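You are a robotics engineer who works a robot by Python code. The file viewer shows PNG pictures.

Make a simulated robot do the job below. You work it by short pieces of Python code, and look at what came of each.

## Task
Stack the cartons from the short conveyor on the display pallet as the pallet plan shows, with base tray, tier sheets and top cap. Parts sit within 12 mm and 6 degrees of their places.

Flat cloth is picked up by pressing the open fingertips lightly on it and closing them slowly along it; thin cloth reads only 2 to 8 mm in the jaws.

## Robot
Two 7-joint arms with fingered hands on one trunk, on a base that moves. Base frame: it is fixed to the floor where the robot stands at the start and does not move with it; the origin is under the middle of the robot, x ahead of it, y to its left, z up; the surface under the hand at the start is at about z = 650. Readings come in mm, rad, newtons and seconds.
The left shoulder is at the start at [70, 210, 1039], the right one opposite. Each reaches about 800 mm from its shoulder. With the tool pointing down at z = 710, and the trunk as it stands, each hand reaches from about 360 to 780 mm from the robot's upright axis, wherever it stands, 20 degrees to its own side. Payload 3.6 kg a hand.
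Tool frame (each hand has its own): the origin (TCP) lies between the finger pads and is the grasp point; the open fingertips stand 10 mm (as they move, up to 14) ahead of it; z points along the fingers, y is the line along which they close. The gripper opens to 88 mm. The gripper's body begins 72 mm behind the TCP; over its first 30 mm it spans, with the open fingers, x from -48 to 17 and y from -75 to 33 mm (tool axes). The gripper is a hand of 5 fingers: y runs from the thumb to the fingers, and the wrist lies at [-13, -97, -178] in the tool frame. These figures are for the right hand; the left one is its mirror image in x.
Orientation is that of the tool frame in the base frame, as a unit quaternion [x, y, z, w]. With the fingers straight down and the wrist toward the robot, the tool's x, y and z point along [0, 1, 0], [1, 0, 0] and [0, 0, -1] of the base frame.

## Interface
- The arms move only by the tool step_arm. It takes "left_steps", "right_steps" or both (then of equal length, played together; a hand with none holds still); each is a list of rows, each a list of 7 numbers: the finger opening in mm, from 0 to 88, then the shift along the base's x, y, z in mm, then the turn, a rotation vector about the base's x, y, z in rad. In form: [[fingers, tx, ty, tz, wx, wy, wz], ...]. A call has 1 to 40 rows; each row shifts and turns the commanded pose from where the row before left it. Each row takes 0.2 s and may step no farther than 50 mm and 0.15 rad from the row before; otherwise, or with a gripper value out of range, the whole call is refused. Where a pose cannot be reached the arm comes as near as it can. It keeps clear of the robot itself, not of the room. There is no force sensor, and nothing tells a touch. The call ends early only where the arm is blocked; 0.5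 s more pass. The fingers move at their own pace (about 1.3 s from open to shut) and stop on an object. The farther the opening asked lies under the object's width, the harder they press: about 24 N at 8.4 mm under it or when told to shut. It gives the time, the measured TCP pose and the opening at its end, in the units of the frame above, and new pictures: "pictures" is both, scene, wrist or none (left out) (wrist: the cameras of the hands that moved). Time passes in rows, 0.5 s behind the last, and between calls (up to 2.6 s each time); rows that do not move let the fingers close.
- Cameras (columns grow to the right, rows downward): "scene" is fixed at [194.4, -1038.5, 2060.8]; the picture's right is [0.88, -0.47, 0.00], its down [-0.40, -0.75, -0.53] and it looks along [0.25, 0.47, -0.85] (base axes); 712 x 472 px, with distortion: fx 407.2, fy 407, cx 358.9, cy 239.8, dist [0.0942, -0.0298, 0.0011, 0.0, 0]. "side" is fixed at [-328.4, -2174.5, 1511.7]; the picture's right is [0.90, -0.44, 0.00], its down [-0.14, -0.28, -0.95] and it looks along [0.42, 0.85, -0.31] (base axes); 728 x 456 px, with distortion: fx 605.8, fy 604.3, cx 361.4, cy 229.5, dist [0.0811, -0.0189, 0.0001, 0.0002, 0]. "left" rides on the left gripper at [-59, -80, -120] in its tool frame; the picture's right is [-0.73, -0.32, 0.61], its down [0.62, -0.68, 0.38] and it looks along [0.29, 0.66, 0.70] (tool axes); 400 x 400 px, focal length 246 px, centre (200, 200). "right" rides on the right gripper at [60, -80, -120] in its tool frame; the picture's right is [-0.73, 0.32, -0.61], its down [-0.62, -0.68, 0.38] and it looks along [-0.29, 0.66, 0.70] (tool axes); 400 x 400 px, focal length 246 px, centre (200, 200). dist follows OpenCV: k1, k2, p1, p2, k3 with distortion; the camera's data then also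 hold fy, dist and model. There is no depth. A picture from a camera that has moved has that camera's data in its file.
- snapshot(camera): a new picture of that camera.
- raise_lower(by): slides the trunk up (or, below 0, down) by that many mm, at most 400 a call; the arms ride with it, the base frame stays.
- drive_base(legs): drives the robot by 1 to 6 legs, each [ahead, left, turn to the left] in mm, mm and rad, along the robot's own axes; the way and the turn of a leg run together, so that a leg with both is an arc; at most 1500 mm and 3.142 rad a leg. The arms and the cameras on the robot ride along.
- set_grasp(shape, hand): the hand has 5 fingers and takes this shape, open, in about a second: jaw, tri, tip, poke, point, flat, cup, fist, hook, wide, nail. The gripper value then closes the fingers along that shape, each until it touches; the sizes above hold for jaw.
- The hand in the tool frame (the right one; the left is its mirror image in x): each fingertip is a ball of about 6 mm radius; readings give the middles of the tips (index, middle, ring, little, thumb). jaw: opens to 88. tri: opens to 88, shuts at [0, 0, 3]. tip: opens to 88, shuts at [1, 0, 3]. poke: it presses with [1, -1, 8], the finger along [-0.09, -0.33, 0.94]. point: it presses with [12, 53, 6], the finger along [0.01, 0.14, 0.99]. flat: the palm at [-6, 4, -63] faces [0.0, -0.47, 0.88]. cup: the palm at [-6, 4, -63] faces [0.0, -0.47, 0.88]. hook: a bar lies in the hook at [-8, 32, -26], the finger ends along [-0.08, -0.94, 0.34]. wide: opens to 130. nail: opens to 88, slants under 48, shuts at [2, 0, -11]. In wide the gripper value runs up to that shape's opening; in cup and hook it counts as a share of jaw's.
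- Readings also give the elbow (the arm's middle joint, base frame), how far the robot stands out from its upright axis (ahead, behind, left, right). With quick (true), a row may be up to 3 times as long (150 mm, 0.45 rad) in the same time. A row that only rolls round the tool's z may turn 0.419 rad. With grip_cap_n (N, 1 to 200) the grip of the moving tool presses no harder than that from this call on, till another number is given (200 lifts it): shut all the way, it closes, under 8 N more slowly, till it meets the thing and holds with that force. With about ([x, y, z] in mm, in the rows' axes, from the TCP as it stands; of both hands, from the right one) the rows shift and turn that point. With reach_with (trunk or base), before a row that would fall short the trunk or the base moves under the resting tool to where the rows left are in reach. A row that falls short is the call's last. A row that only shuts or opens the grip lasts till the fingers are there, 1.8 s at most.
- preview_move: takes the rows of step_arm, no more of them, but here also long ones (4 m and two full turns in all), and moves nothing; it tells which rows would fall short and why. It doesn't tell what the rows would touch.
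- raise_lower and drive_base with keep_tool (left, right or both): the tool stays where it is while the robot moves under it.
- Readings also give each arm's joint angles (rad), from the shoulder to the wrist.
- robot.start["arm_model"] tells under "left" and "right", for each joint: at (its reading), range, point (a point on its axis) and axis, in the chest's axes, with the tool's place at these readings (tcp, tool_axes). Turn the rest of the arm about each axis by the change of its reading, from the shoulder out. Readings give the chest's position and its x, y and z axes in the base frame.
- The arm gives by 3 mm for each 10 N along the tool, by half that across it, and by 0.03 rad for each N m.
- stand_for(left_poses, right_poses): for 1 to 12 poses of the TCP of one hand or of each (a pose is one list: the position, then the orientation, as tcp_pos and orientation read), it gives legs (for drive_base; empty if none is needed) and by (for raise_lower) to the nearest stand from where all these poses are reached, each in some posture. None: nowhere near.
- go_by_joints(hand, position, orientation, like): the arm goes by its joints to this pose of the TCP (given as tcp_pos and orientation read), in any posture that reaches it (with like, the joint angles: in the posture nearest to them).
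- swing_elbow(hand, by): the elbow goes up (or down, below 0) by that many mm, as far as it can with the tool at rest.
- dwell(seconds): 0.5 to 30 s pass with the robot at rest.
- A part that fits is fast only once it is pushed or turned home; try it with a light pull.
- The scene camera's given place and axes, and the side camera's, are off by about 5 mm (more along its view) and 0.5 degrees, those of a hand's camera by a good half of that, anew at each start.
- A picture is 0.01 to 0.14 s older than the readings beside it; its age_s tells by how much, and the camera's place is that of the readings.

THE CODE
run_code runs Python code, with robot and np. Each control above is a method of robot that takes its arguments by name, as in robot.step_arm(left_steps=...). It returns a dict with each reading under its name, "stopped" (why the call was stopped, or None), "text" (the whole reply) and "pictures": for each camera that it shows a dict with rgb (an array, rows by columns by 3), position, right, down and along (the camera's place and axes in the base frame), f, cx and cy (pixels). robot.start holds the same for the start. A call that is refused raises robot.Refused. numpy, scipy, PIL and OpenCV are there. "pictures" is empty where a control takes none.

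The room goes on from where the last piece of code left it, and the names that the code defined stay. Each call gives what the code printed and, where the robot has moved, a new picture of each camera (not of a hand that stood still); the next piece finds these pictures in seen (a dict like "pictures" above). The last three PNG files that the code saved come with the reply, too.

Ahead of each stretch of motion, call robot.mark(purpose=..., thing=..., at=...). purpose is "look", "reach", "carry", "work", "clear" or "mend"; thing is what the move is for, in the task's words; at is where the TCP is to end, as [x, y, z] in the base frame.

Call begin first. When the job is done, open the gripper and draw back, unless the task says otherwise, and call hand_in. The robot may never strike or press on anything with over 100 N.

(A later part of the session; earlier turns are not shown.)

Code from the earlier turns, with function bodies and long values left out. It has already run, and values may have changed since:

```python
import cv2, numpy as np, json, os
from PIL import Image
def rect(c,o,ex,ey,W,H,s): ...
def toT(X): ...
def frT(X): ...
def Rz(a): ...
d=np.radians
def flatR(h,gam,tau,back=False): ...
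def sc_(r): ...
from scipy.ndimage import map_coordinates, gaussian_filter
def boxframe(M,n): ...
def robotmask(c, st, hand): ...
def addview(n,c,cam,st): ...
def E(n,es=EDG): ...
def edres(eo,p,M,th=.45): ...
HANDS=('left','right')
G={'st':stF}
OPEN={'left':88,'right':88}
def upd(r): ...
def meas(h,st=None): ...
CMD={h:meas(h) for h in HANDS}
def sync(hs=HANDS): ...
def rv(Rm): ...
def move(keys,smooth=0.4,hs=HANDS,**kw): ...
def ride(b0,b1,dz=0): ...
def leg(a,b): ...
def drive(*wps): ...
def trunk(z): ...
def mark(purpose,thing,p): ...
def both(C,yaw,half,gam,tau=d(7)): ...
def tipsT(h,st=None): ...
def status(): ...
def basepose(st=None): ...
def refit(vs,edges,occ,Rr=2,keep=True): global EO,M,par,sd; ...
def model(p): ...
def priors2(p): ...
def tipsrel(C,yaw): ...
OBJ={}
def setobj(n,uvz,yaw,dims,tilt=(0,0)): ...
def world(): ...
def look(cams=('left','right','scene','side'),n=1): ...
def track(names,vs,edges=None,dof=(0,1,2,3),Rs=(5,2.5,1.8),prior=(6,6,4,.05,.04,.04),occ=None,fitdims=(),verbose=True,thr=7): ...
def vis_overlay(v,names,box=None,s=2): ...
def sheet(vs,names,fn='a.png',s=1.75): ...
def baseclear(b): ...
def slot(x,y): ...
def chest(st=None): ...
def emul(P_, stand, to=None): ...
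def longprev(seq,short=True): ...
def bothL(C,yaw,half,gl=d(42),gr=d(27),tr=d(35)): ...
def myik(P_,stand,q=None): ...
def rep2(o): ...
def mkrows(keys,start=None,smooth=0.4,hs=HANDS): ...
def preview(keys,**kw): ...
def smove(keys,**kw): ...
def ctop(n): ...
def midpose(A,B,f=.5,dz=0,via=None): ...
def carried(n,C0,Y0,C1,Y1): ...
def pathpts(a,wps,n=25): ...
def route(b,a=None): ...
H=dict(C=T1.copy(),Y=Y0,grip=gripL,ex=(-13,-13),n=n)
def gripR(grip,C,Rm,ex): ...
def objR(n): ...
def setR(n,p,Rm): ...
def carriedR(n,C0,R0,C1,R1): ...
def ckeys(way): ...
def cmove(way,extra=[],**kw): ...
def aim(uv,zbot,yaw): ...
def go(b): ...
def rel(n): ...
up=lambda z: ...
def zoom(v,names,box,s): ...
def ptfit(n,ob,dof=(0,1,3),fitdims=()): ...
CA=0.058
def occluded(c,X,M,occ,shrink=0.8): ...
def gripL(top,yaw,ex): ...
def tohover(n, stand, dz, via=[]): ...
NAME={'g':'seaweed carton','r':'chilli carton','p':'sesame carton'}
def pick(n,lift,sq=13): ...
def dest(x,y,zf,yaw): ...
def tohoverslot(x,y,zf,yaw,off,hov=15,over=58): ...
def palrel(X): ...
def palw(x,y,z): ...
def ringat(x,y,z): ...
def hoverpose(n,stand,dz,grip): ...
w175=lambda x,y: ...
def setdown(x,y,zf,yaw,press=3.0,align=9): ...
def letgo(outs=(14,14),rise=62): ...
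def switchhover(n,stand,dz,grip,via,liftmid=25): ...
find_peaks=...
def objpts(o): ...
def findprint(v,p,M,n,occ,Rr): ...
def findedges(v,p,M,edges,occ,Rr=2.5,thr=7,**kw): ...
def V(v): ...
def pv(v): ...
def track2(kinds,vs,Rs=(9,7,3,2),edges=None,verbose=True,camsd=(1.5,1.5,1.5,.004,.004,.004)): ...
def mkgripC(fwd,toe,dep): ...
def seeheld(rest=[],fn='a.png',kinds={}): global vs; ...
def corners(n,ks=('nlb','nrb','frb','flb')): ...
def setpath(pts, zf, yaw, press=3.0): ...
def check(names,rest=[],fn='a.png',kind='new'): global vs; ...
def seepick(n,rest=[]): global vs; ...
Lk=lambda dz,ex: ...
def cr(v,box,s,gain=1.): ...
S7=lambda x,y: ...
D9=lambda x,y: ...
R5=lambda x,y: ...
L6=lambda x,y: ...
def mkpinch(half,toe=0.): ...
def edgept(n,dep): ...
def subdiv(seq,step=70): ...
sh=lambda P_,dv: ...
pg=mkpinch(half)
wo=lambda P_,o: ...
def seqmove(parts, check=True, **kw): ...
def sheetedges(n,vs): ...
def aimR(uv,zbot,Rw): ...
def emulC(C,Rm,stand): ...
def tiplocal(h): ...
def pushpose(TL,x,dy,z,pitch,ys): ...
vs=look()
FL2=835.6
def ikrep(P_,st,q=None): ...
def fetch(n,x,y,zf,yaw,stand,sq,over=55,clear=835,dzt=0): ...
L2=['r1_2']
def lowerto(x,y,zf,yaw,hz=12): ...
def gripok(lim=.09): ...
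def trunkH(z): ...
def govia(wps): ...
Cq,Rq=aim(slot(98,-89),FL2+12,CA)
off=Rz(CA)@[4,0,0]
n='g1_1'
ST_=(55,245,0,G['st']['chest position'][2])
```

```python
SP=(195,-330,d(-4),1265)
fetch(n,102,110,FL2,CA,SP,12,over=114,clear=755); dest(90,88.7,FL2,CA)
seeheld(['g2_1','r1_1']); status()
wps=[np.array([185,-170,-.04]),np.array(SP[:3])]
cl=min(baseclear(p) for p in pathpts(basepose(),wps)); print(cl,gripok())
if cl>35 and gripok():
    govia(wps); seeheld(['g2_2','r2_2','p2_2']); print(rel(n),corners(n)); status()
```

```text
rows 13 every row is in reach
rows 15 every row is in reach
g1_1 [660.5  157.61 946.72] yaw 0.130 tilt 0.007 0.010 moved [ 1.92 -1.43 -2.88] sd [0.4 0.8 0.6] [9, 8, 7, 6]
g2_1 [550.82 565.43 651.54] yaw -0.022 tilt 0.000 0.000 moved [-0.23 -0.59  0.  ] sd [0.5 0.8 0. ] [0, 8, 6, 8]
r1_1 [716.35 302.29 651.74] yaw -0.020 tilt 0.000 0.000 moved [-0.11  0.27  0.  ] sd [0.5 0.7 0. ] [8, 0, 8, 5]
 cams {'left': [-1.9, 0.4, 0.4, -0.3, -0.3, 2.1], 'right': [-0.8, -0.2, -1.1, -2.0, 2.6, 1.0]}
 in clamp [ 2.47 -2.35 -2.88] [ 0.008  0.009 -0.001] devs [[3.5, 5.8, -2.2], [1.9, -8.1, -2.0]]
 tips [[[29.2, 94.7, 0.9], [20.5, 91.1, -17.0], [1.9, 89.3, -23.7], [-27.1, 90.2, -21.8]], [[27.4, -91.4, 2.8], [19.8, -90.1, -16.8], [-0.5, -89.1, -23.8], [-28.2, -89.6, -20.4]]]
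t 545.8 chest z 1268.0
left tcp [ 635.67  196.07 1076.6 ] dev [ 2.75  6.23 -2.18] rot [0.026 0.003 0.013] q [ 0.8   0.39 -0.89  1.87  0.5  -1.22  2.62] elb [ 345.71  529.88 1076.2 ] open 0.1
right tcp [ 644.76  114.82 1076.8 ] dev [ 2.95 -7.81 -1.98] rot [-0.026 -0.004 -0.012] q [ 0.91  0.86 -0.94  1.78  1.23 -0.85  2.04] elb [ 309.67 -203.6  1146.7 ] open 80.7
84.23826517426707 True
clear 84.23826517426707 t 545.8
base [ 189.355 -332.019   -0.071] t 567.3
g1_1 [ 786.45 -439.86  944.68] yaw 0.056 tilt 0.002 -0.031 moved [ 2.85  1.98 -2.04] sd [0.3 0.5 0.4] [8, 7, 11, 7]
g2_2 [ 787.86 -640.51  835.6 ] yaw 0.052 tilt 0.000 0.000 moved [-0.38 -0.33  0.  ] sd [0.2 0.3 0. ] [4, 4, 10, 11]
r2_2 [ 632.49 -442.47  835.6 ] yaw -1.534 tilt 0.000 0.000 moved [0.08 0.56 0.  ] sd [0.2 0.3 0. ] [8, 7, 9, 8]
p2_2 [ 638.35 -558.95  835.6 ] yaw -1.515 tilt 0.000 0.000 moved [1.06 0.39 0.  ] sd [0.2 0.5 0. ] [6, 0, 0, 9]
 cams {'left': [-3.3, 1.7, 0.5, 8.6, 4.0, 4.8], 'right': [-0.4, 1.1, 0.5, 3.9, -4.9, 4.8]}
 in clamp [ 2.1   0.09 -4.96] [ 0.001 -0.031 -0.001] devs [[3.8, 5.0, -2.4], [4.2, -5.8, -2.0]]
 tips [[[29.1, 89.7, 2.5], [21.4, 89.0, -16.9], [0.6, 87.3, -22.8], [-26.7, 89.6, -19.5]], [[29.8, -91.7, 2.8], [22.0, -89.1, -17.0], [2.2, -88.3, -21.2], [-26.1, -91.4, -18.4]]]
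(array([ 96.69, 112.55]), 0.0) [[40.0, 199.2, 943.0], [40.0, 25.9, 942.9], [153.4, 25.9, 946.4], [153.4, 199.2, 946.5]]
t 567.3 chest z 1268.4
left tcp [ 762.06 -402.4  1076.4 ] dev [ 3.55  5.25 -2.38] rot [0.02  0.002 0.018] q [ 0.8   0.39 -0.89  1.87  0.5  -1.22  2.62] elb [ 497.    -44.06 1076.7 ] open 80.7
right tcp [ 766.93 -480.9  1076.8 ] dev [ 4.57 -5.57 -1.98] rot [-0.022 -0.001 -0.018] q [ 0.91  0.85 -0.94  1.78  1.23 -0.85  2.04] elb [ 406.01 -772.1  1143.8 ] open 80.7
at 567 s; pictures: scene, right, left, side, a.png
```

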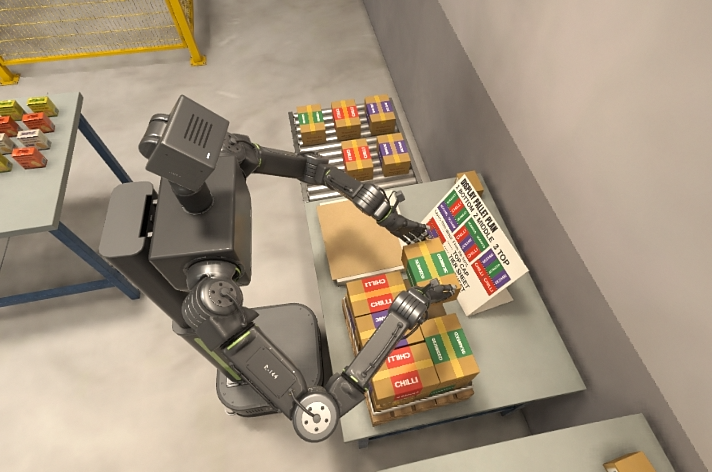

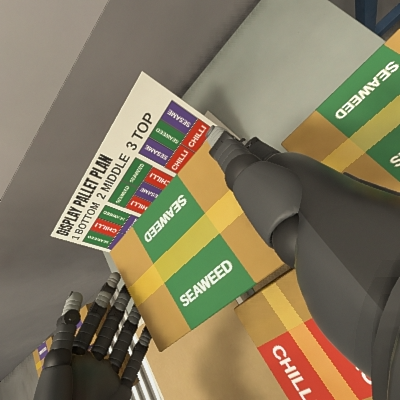

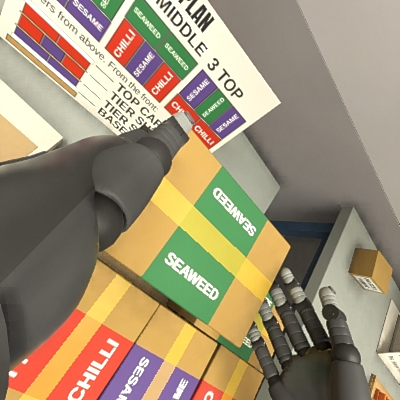

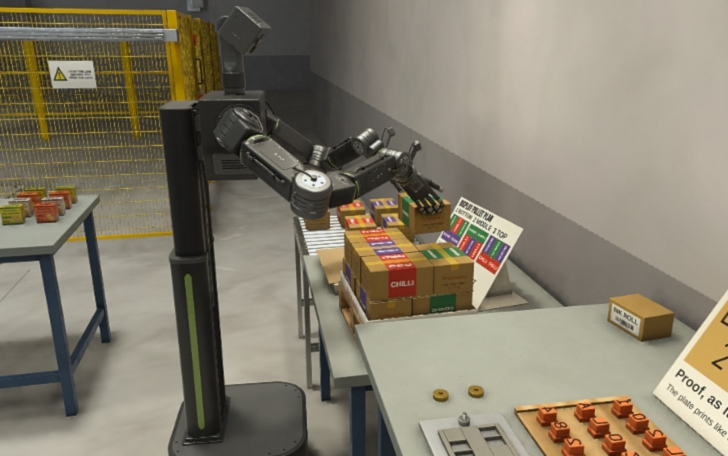

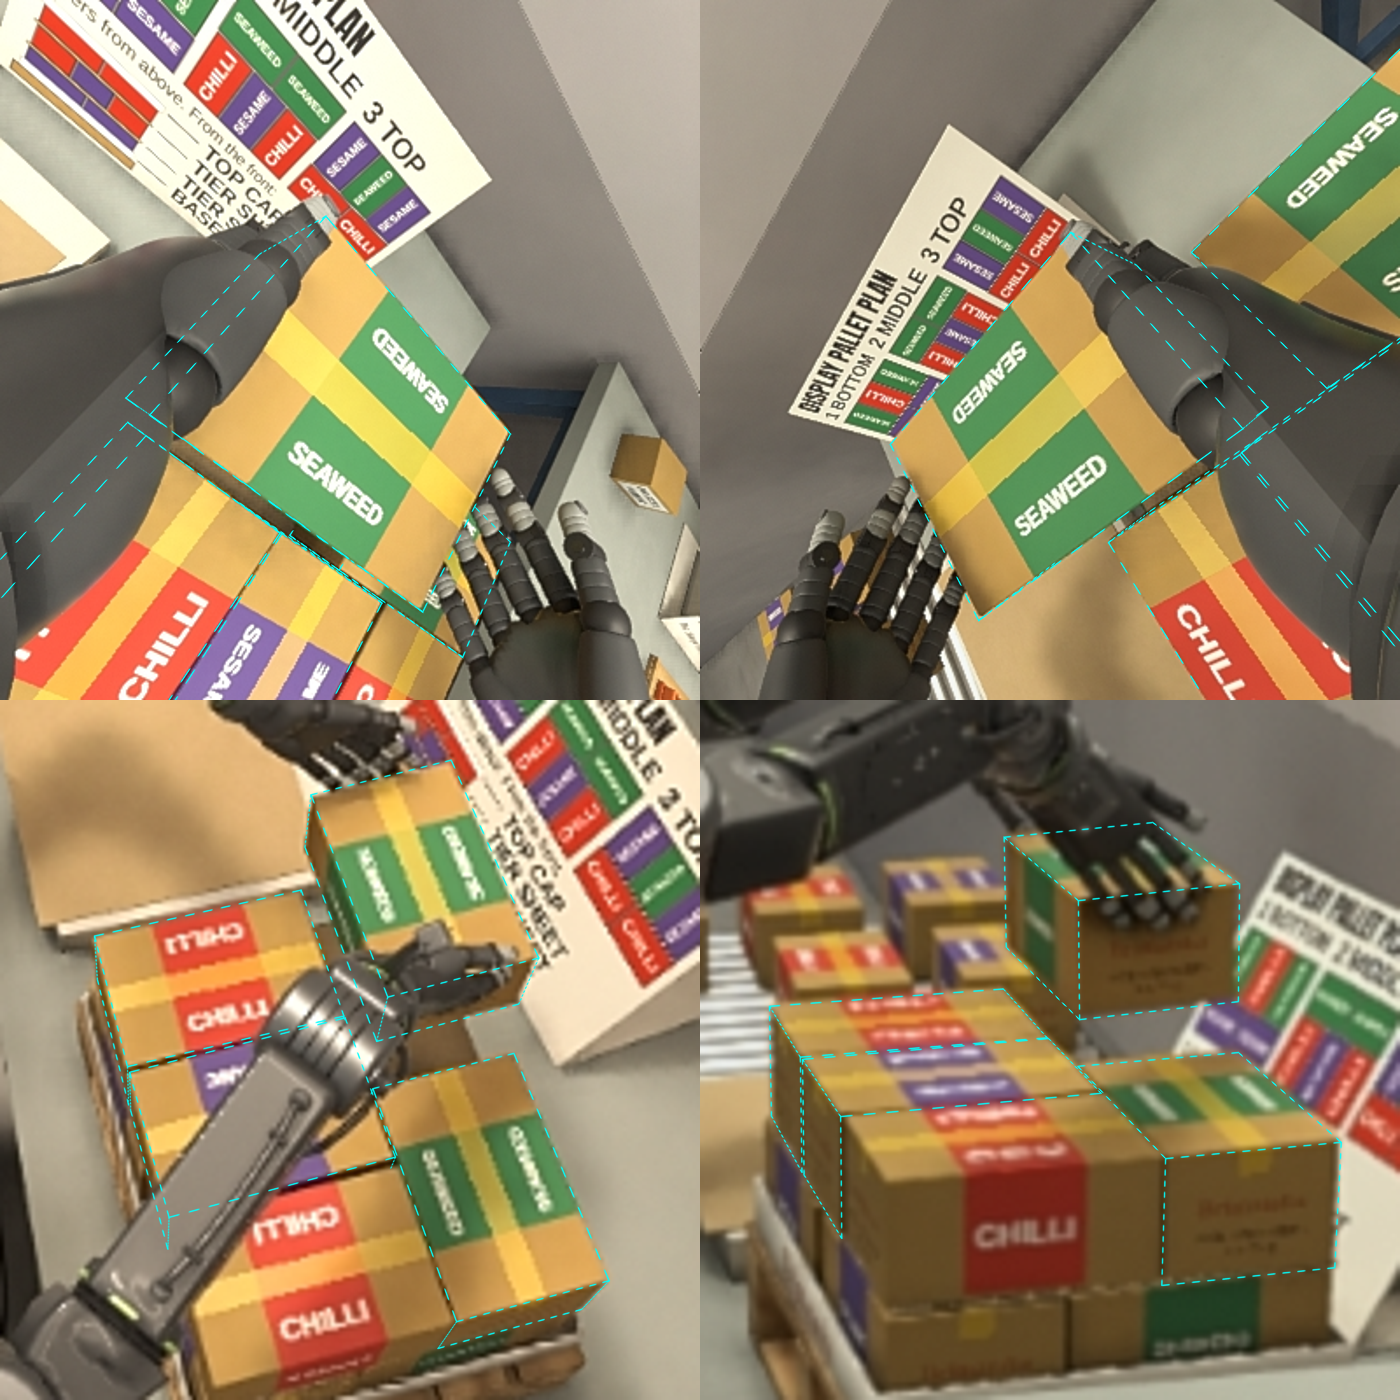

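```python
Cq,Rq=aim(slot(97,107),FL2+12,CA); off=Rz(CA)@[4,2,0]
cmove([(Cq+up(75)+off,Rq,90),(Cq+up(14)+off,Rq,110),(Cq,Rq,50)])
seeheld(['g2_2','r2_2']); print(rel(n),corners(n),corners(n,('frt','nrt','nlt','flt')),corners('g2_2'),corners('r2_2')); status()
```

```text
rows 8 every row is in reach
g1_1 [ 786.48 -444.15  847.83] yaw 0.060 tilt 0.006 0.005 moved [0.35 0.21 0.23] sd [0.4 0.6 0.4] [8, 7, 8, 1]
g2_2 [ 787.99 -640.41  835.6 ] yaw 0.051 tilt 0.000 0.000 moved [0.13 0.1  0.  ] sd [0.2 0.3 0. ] [2, 4, 10, 10]
r2_2 [ 632.08 -442.87  835.6 ] yaw -1.538 tilt 0.000 0.000 moved [-0.4 -0.4  0. ] sd [0.2 0.4 0. ] [7, 9, 11, 8]
 cams {'left': [-1.4, -0.8, 1.9, -0.3, 0.2, -1.1], 'right': [-1.3, -0.0, 2.1, 1.4, -1.2, 3.4]}
 in clamp [ 2.8  -0.24 -4.71] [ 0.007 -0.026  0.002] devs [[3.2, 5.0, -1.0], [3.5, -5.9, -1.6]]
 tips [[[28.3, 90.1, 3.7], [20.4, 88.9, -15.5], [0.1, 88.8, -20.3], [-27.3, 88.5, -17.8]], [[28.4, -91.4, 3.8], [20.0, -90.6, -15.0], [0.9, -88.5, -21.5], [-27.4, -91.3, -17.6]]]
(array([ 96.48, 108.27]), 0.2) [[39.4, 194.7, 848.6], [40.1, 21.4, 847.5], [153.5, 21.9, 847.1], [152.8, 195.1, 848.1]] [[153.9, 21.3, 931.0], [40.5, 20.9, 931.4], [39.8, 194.2, 932.5], [153.2, 194.6, 932.0]] [[30.7, -0.8, 835.6], [29.8, -174.1, 835.6], [143.2, -174.7, 835.6], [144.1, -1.4, 835.6]] [[30.3, 172.9, 835.6], [-142.9, 176.9, 835.6], [-145.5, 63.5, 835.6], [27.7, 59.5, 835.6]]
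t 569.5 chest z 1267.4
left tcp [ 765.08 -406.73  981.3 ] dev [ 2.84  5.13 -1.12] rot [0.029 0.    0.014] q [ 0.67  0.36 -0.94  1.71  0.4  -1.    2.59] elb [ 472.1   -51.94 1043.4 ] open 80.7
right tcp [ 770.04 -485.21  980.8 ] dev [ 3.83 -5.67 -1.66] rot [-0.024 -0.001 -0.014] q [ 0.77  0.79 -0.98  1.61  1.23 -0.71  1.88] elb [ 399.71 -756.33 1109.8 ] open 80.7
at 570 s; pictures: scene, right, left, side, a.png
```

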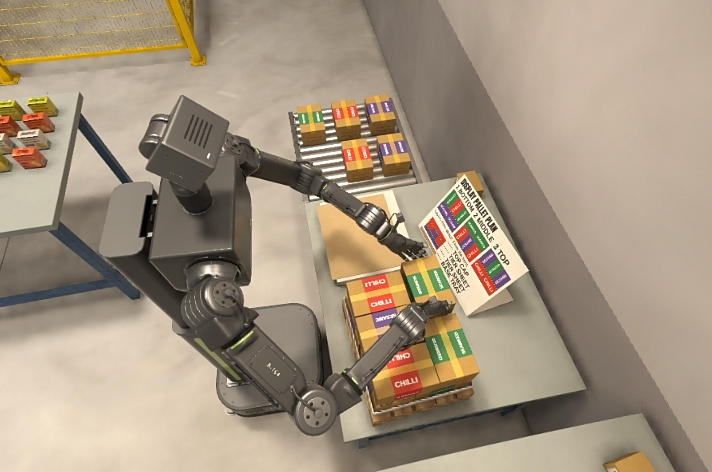

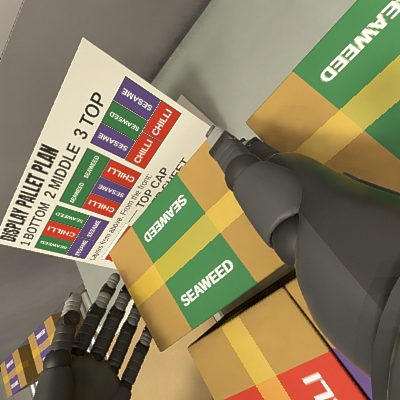

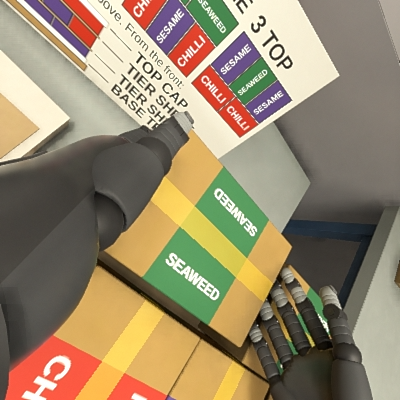

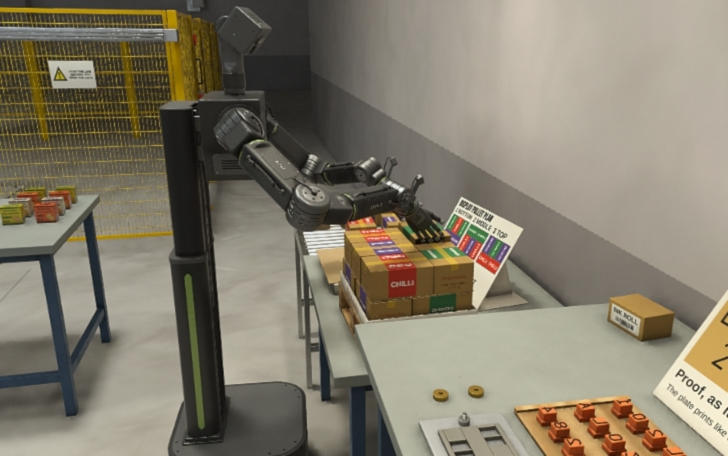

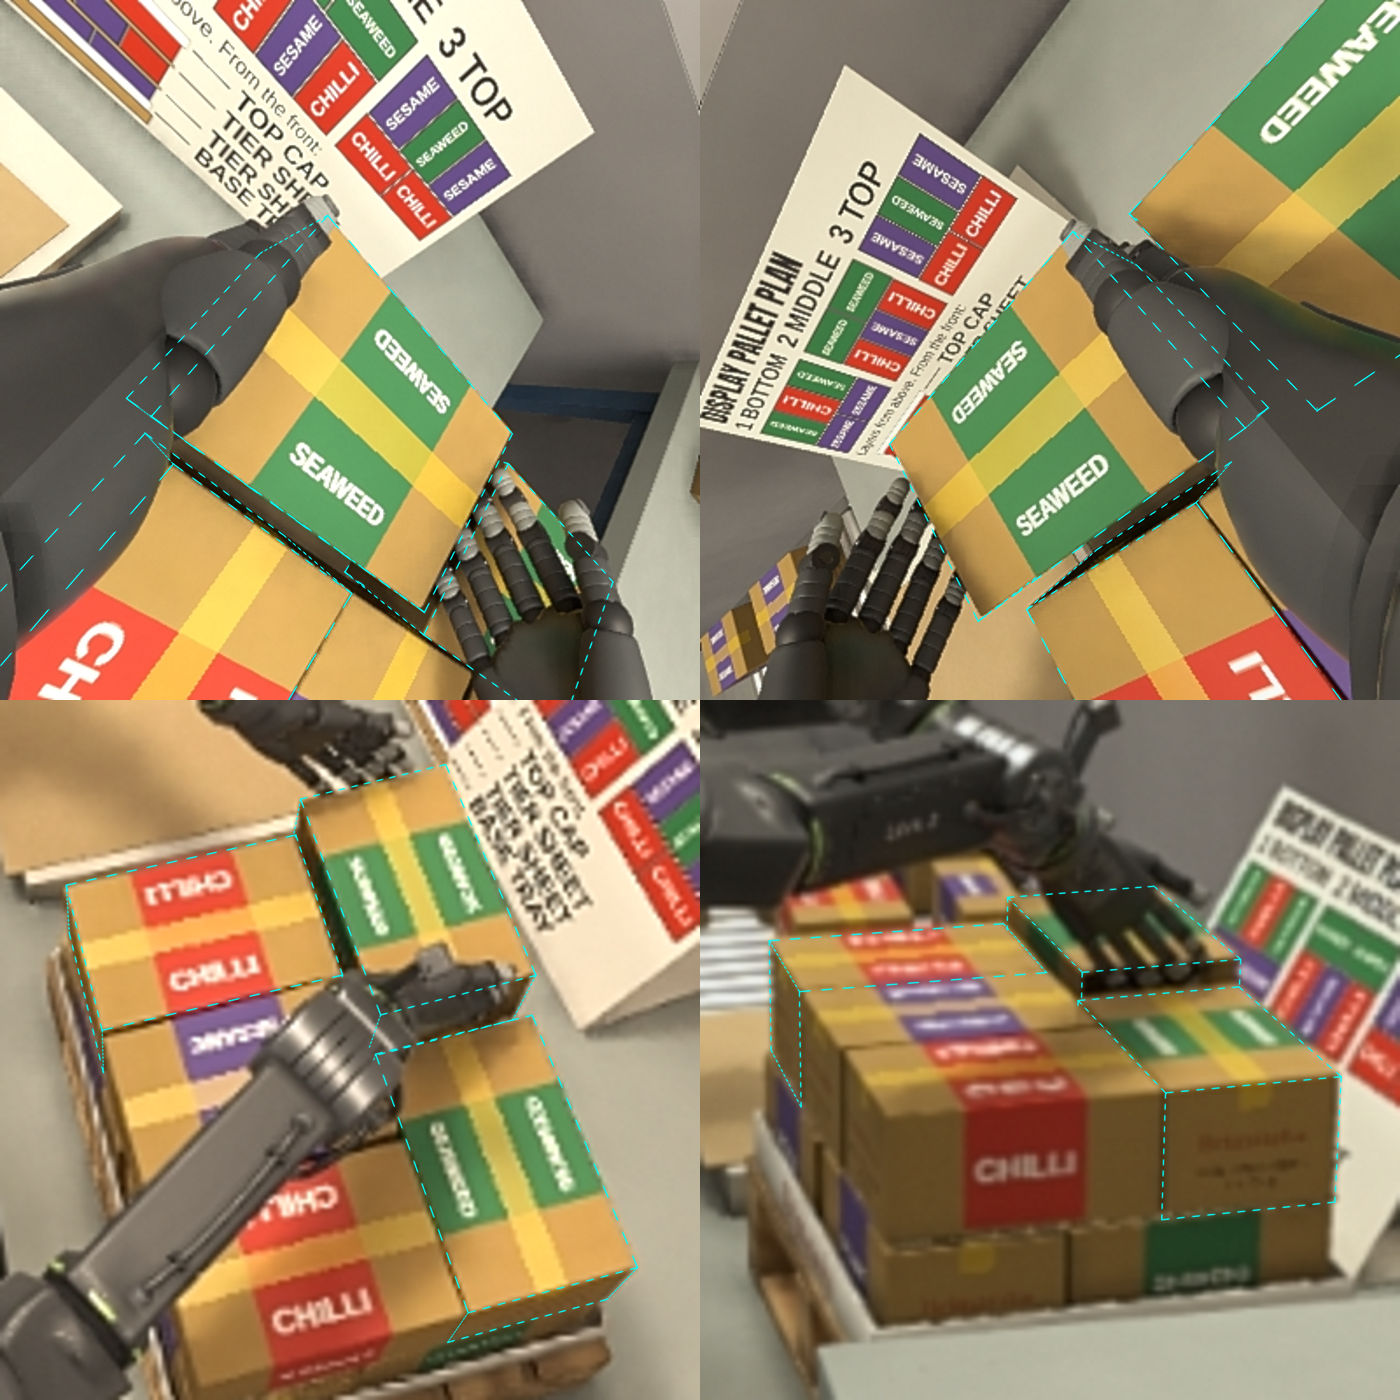

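```python
def letgo_inner(inner='right',rise=62):
    n=H['last']; Cq,Rq,dl=H['C'].copy(),H['R'],H['dl']; outer='left' if inner=='right' else 'right'
    g=lambda dz,e:gripR(H['grip'],Cq+up(dz),Rq,(dl+e,-dl+e))
    mark('clear',NAME[n[0]],g(rise,12)[inner][0])
    smove([(g(0,-1),12),(g(1,3.5),18),({inner:g(26,4)[inner],outer:g(2,5)[outer]},70),({inner:g(rise,12)[inner]},140)])
setpath([(91,106,5,30)],FL2,CA-.002); letgo_inner(); check([n],['g2_2','r2_2']); print(corners(n)); status()
print((tipsT('left')[:4]-ctop(n))@objR(n))
```

```text
rows 6 every row is in reach
rows 11 every row is in reach
g1_1 [ 778.42 -444.56  835.6 ] yaw 0.050 tilt 0.000 0.000 moved [-1.78  1.15  0.  ] sd [0.2 0.3 0. ] [9, 8, 7, 6]
g2_2 [ 788.56 -644.96  835.6 ] yaw 0.061 tilt 0.000 0.000 moved [ 0.56 -4.55  0.  ] sd [0.2 0.3 0. ] [8, 5, 9, 11]
r2_2 [ 632.14 -443.45  835.6 ] yaw -1.538 tilt 0.000 0.000 moved [ 0.06 -0.58  0.  ] sd [0.2 0.3 0. ] [10, 7, 11, 9]
 cams {'left': [-3.2, -0.5, 2.6, 2.7, 0.7, -3.0], 'right': [-2.0, 0.2, 2.4, 1.4, -1.4, 0.1]}
g1_1 (array([ 88.41, 108.31]), -0.4)
g2_2 (array([ 87.29, -92.35]), 0.3)
r2_2 (array([-57.58, 117.62]), -1.3)
[[32.3, 195.3, 835.6], [31.2, 22.0, 835.6], [144.6, 21.3, 835.6], [145.7, 194.6, 835.6]]
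t 575.0 chest z 1267.1
left tcp [ 757.15 -395.07  970.1 ] dev [1.98 1.32 0.92] rot [ 0.004 -0.002  0.002] q [ 0.61  0.41 -0.93  1.73  0.41 -0.94  2.57] elb [ 459.58  -37.33 1042.7 ] open 80.7
right tcp [ 760.02 -503.18 1029.7 ] dev [-1.08  1.84  0.46] rot [ 0.002 -0.002  0.004] q [ 0.81  0.87 -0.94  1.7   1.34 -0.76  1.87] elb [ 390.25 -775.17 1135.7 ] open 80.7
[[ 28.79 100.07   4.31]
 [ 21.69  99.02 -15.3 ]
 [  2.42  99.35 -20.15]
 [-25.42  99.81 -17.81]]
at 575 s; pictures: scene, right, left, side, a.png
```

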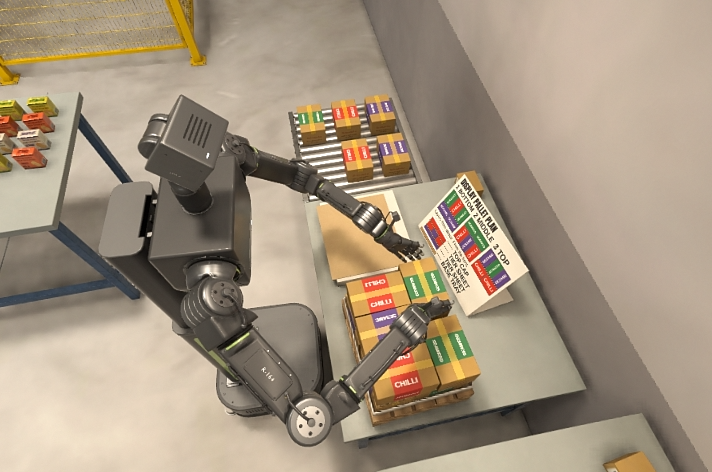

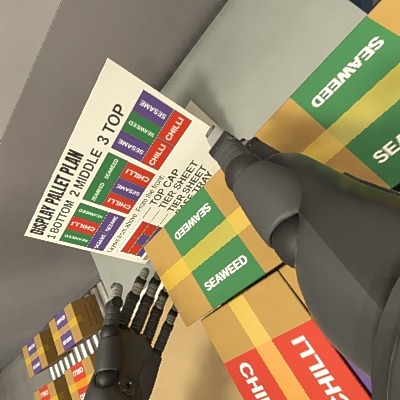

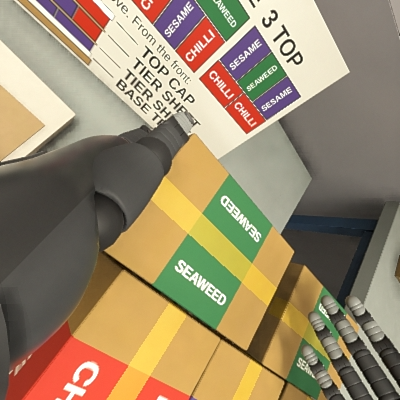

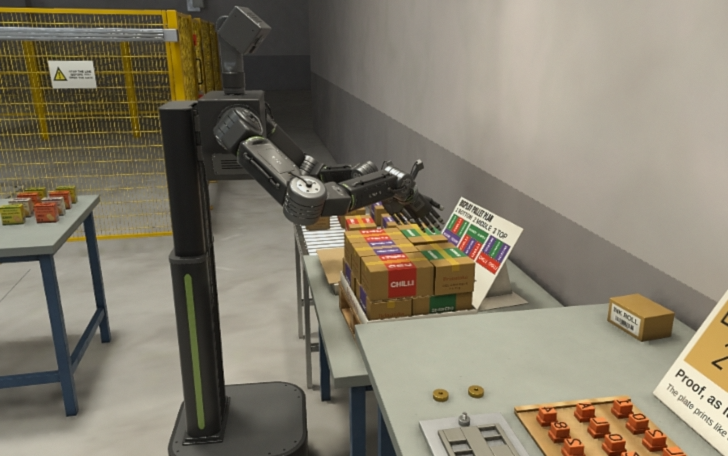

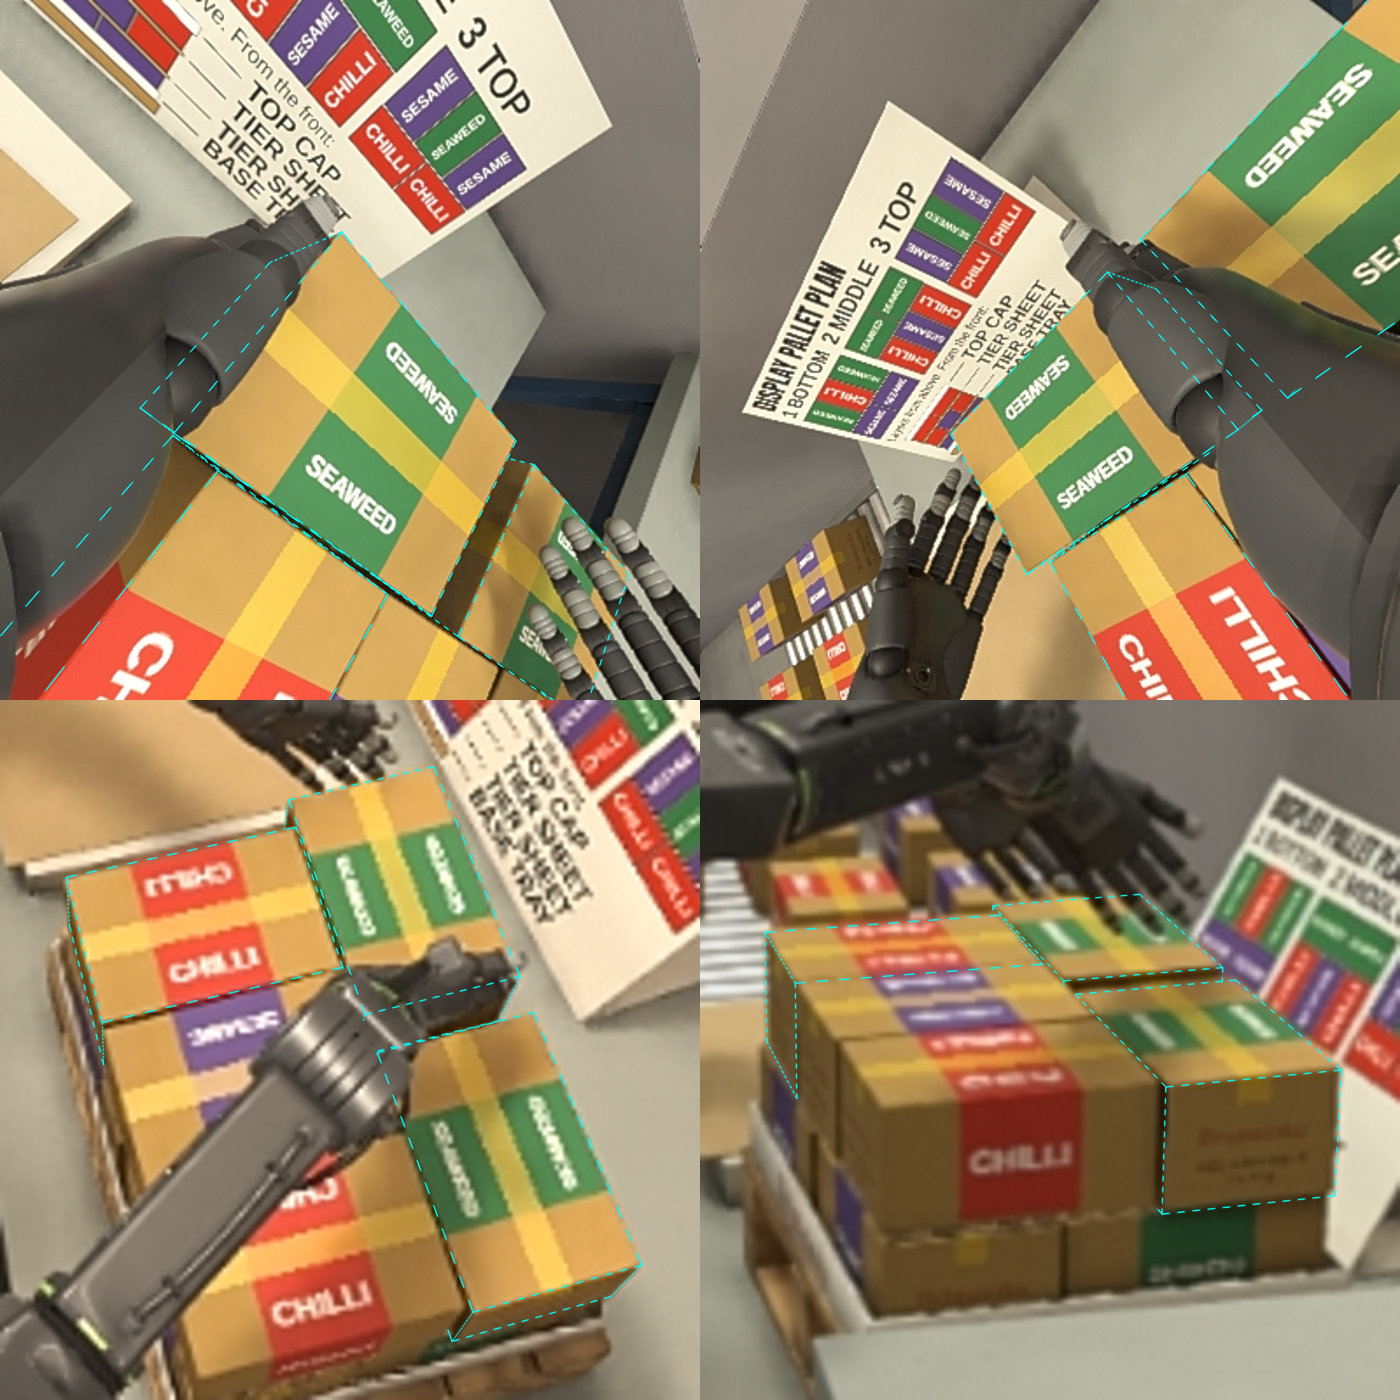

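```python
p0,R0_=CMD['left']; Lp=lambda dx,dy,dz:{'left':(p0+Rz(CA)@[dx,dy,dz],R0_)}
mark('work',NAME[n[0]],Lp(0,-29,-2)['left'][0])
smove([(Lp(-1,-6,-2),30),(Lp(-1,-29,-2),24)],hs=('left',))
OBJ[n]['x'][:2]+=(Rz(CA)@[0,-19,0])[:2]
check([n],['g2_2','r2_2']); print(corners(n)); status()
```

```text
rows 8 every row is in reach
g1_1 [ 779.25 -463.57  835.6 ] yaw 0.058 tilt 0.000 0.000 moved [-0.28 -0.05  0.  ] sd [0.2 0.3 0. ] [9, 8, 5, 6]
g2_2 [ 788.55 -645.36  835.6 ] yaw 0.059 tilt 0.000 0.000 moved [-0.01 -0.39  0.  ] sd [0.2 0.3 0. ] [6, 5, 8, 11]
r2_2 [ 632.39 -443.84  835.6 ] yaw -1.537 tilt 0.000 0.000 moved [ 0.25 -0.39  0.  ] sd [0.2 0.3 0. ] [7, 7, 11, 7]
 cams {'left': [-2.9, -0.0, 2.4, 2.7, 2.2, -3.8], 'right': [-1.3, 0.8, 2.0, 4.1, -5.1, -0.8]}
g1_1 (array([88.17, 89.28]), 0.1)
g2_2 (array([ 87.26, -92.74]), 0.1)
r2_2 (array([-57.36, 117.22]), -1.3)
[[31.3, 175.8, 835.6], [31.7, 2.5, 835.6], [145.1, 2.8, 835.6], [144.7, 176.1, 835.6]]
t 577.2 chest z 1267.6
left tcp [ 756.27 -423.52  968.  ] dev [0.42 1.88 0.82] rot [ 0.005 -0.004  0.004] q [ 0.64  0.33 -0.96  1.67  0.36 -0.95  2.6 ] elb [ 465.55  -61.   1040.1 ] open 80.7
right tcp [ 760.04 -503.28 1029.3 ] dev [-1.06  1.75  0.06] rot [ 0.002 -0.002  0.004] q [ 0.81  0.87 -0.94  1.7   1.34 -0.76  1.87] elb [ 390.25 -775.17 1135.7 ] open 80.7
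at 577 s; pictures: scene, left, side, a.png
```

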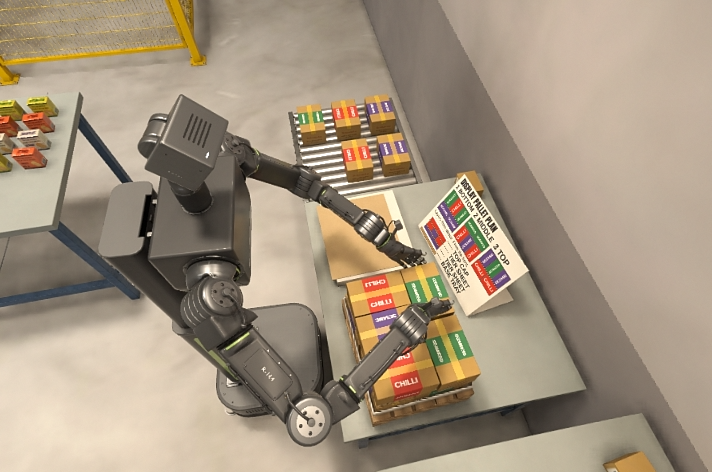

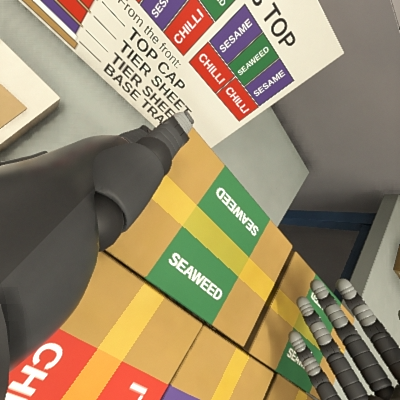

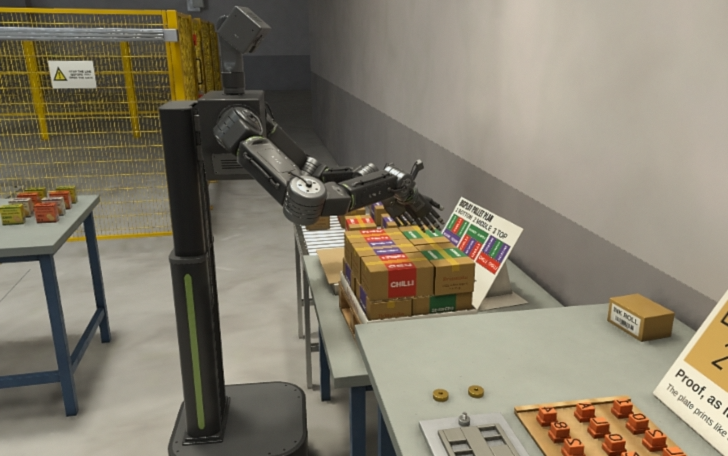

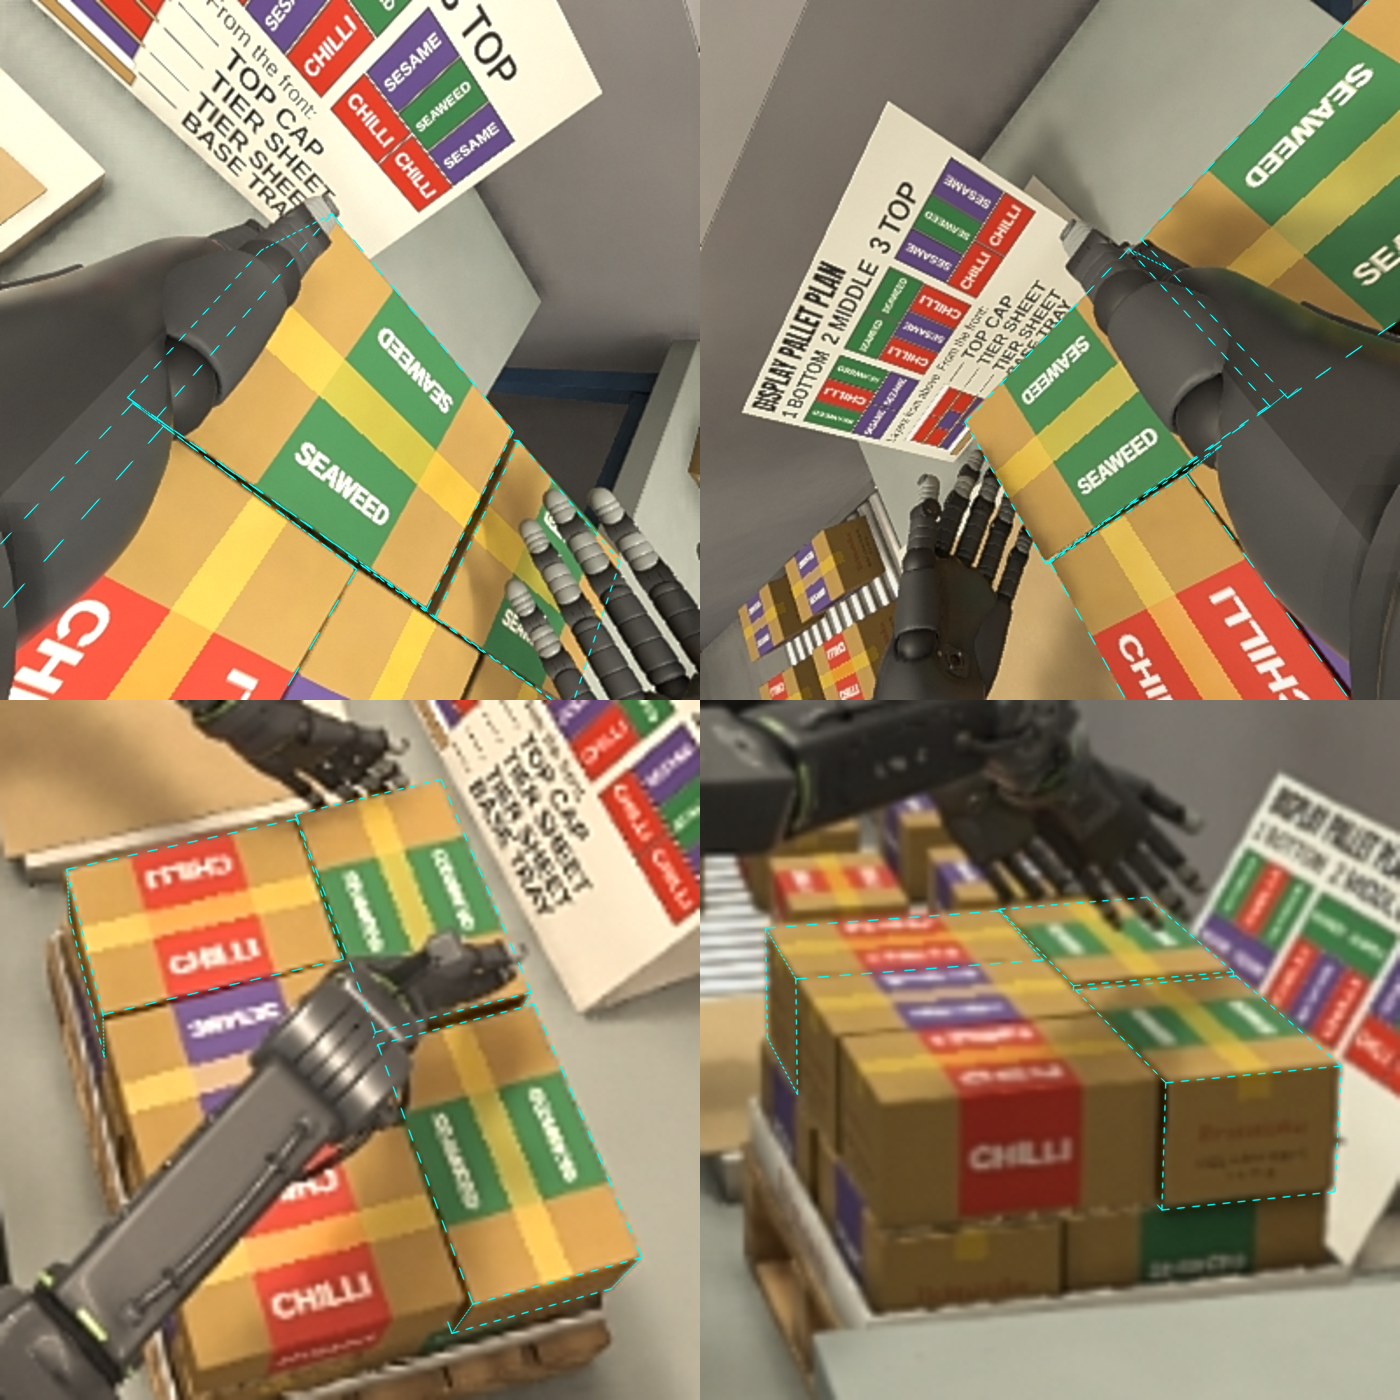

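```python
L2.append('g1_1')
mark('clear','seaweed carton',Lp(-1,-6,52)['left'][0])
smove([(Lp(-1,-17,0),40),(Lp(-1,-6,52),140)],hs=('left',))
Y=OBJ['s2']['x'][3]; E0=edgept('s2',13); SA=(50,-200,0,941)
mark('reach','tier sheet',pg(E0,Y,0,-.17)['right'][0])
for h in HANDS: upd(robot.set_grasp(shape='jaw',hand=h)); OPEN[h]=88
H.update(n=None); go(SA); sync()
dz=G['st']['chest position'][2]-941
tgt=pg(E0+[-45,0,4+dz],Y,0,-.2)
smove([(wo(midpose(CMD,tgt,.5,10),58),230),(wo(tgt,26),230)]); status(); print([ (h,tipsT(h).round(1).tolist()) for h in HANDS])
```

```text
rows 6 every row is in reach
route [[50.0, -200.0, 0.0]] t 580.7
base [  49.382 -201.915    0.   ] t 583.2
rows 19 every row is in reach
t 588.4 chest z 1268.1
left tcp [ 465.68   37.77 1023.5 ] dev [-0.15 -0.06 -0.84] rot [-0.002  0.002 -0.002] q [-0.18  0.99 -0.78  2.13 -1.73 -1.21  2.16] elb [ 100.66  255.85 1080.9 ] open 26.5
right tcp [ 470.24 -210.94 1025.8 ] dev [-1.07  1.16  1.46] rot [ 0.005 -0.    -0.004] q [ 0.12  0.38 -1.17  1.94 -1.77 -1.2   1.69] elb [ 166.43 -498.84  974.6 ] open 26.0
[('left', [[472.9, 33.0, 1041.5], [471.7, 47.3, 1041.3], [469.4, 60.3, 1041.8], [459.1, 73.6, 1046.2], [463.3, 37.6, 1004.7]]), ('right', [[477.0, -205.6, 1044.0], [477.9, -220.6, 1043.9], [475.2, -233.8, 1044.5], [465.1, -247.2, 1048.3], [468.0, -210.5, 1006.7]])]
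at 588 s; pictures: scene, right, left, side
```

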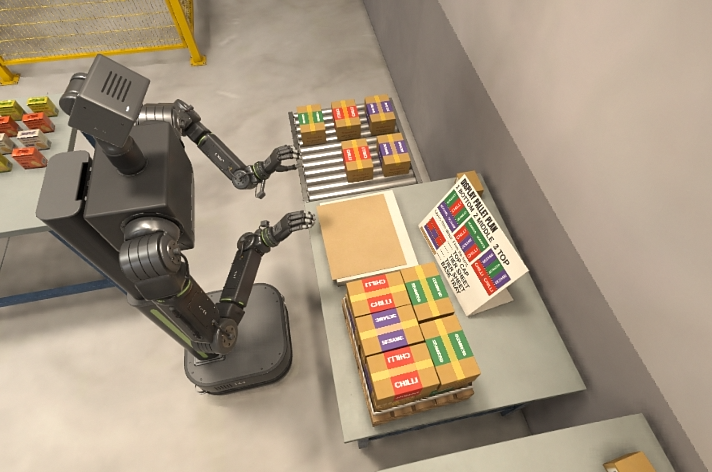

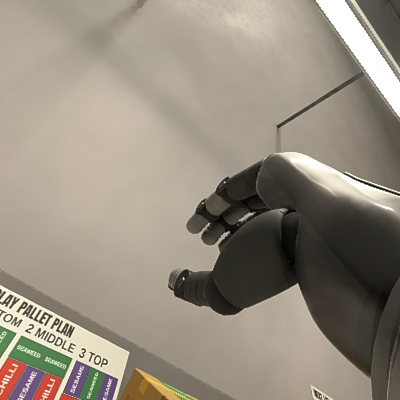

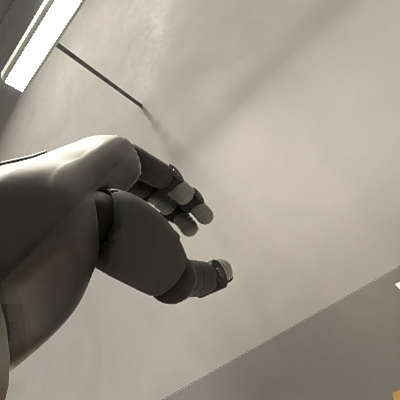

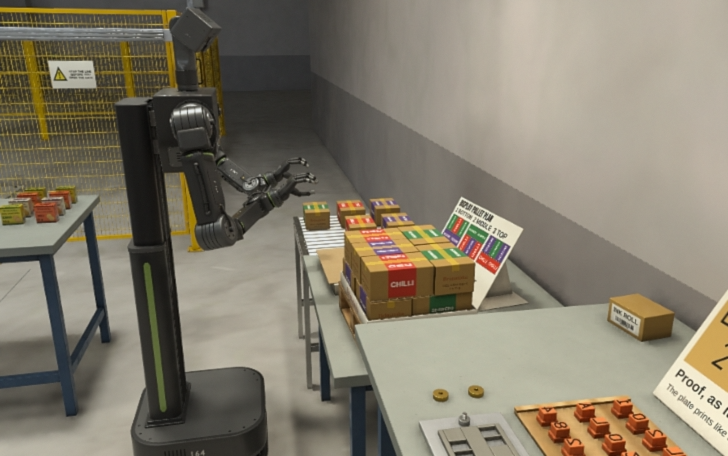

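```python
trunk(G['st']['chest position'][2]-dz); status()
print([ (h,tipsT(h).round(1).tolist()) for h in HANDS])
vs=look(); sheet(vs,['cap','s2'],'a.png',s=2)
def edgeprof(vs,u0,ztop=705,H_=45):
    ims=[]
    for v,v0 in ((vs[0],80),(vs[1],-60)):
        c=V(v); ey=-np.array([0,0,1.]); ex=frT(Rz(Y)@[0,-1,0])
        o=frT([u0-(v0+84)*Y,v0,ztop]); im=rect(c,o,ex,ey,160,H_,9); im=(255*(im/255.)**.55).astype(np.uint8)
        for z in range(ztop-H_+5,ztop+1,5):
            y=int((ztop-z)*9); cv2.line(im,(0,y),(30,y),(0,255,255),1); cv2.putText(im,str(z),(32,y+5),0,.5,(0,255,255),1)
        ims.append(im); print(toT(c['position']))
        prof=im[:,560:900].mean((1,2)); g=np.abs(np.gradient(gaussian_filter(prof,1.5))); pk,_=find_peaks(g,height=1.5); print([(float(round(ztop-p/9,1)),round(float(np.gradient(prof)[p]),1)) for p in pk])
    Image.fromarray(np.vstack(ims)).save('b.png')
edgeprof(vs,503.4)
```

```text
t 593.2 chest z 942.9
left tcp [466.09  36.33 698.3 ] dev [ 0.27 -1.5   0.76] rot [-0.003  0.001 -0.005] q [-0.18  0.98 -0.78  2.12 -1.73 -1.21  2.16] elb [102.01 251.87 751.3 ] open 26.5
right tcp [ 469.03 -211.08  699.1 ] dev [-2.28  1.03  1.56] rot [-0.003  0.006 -0.004] q [ 0.12  0.38 -1.17  1.94 -1.77 -1.19  1.69] elb [ 160.88 -496.89  652.1 ] open 26.0
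[('left', [[473.3, 31.5, 716.4], [472.1, 45.9, 716.1], [469.8, 58.9, 716.6], [459.6, 72.2, 720.9], [463.7, 36.1, 679.5]]), ('right', [[475.9, -205.6, 717.2], [476.8, -220.6, 717.3], [474.1, -233.8, 717.9], [464.0, -247.1, 721.9], [466.7, -210.8, 680.0]])]
[338.4  -19.86 645.45]
[(695.3, -2.6), (693.6, 2.9), (692.6, -6.3), (690.3, -8.5), (685.2, -2.6), (682.2, 1.8), (677.8, -2.3)]
[ 334.49 -155.27  647.32]
[(704.2, -3.9), (701.3, 2.8), (699.6, -6.5), (693.0, -10.5), (692.0, 1.8), (690.6, -6.5), (685.9, -3.3), (684.8, 1.7), (682.9, 3.0), (672.2, -2.5)]
at 593 s; pictures: scene, right, left, side, a.png, b.png
```

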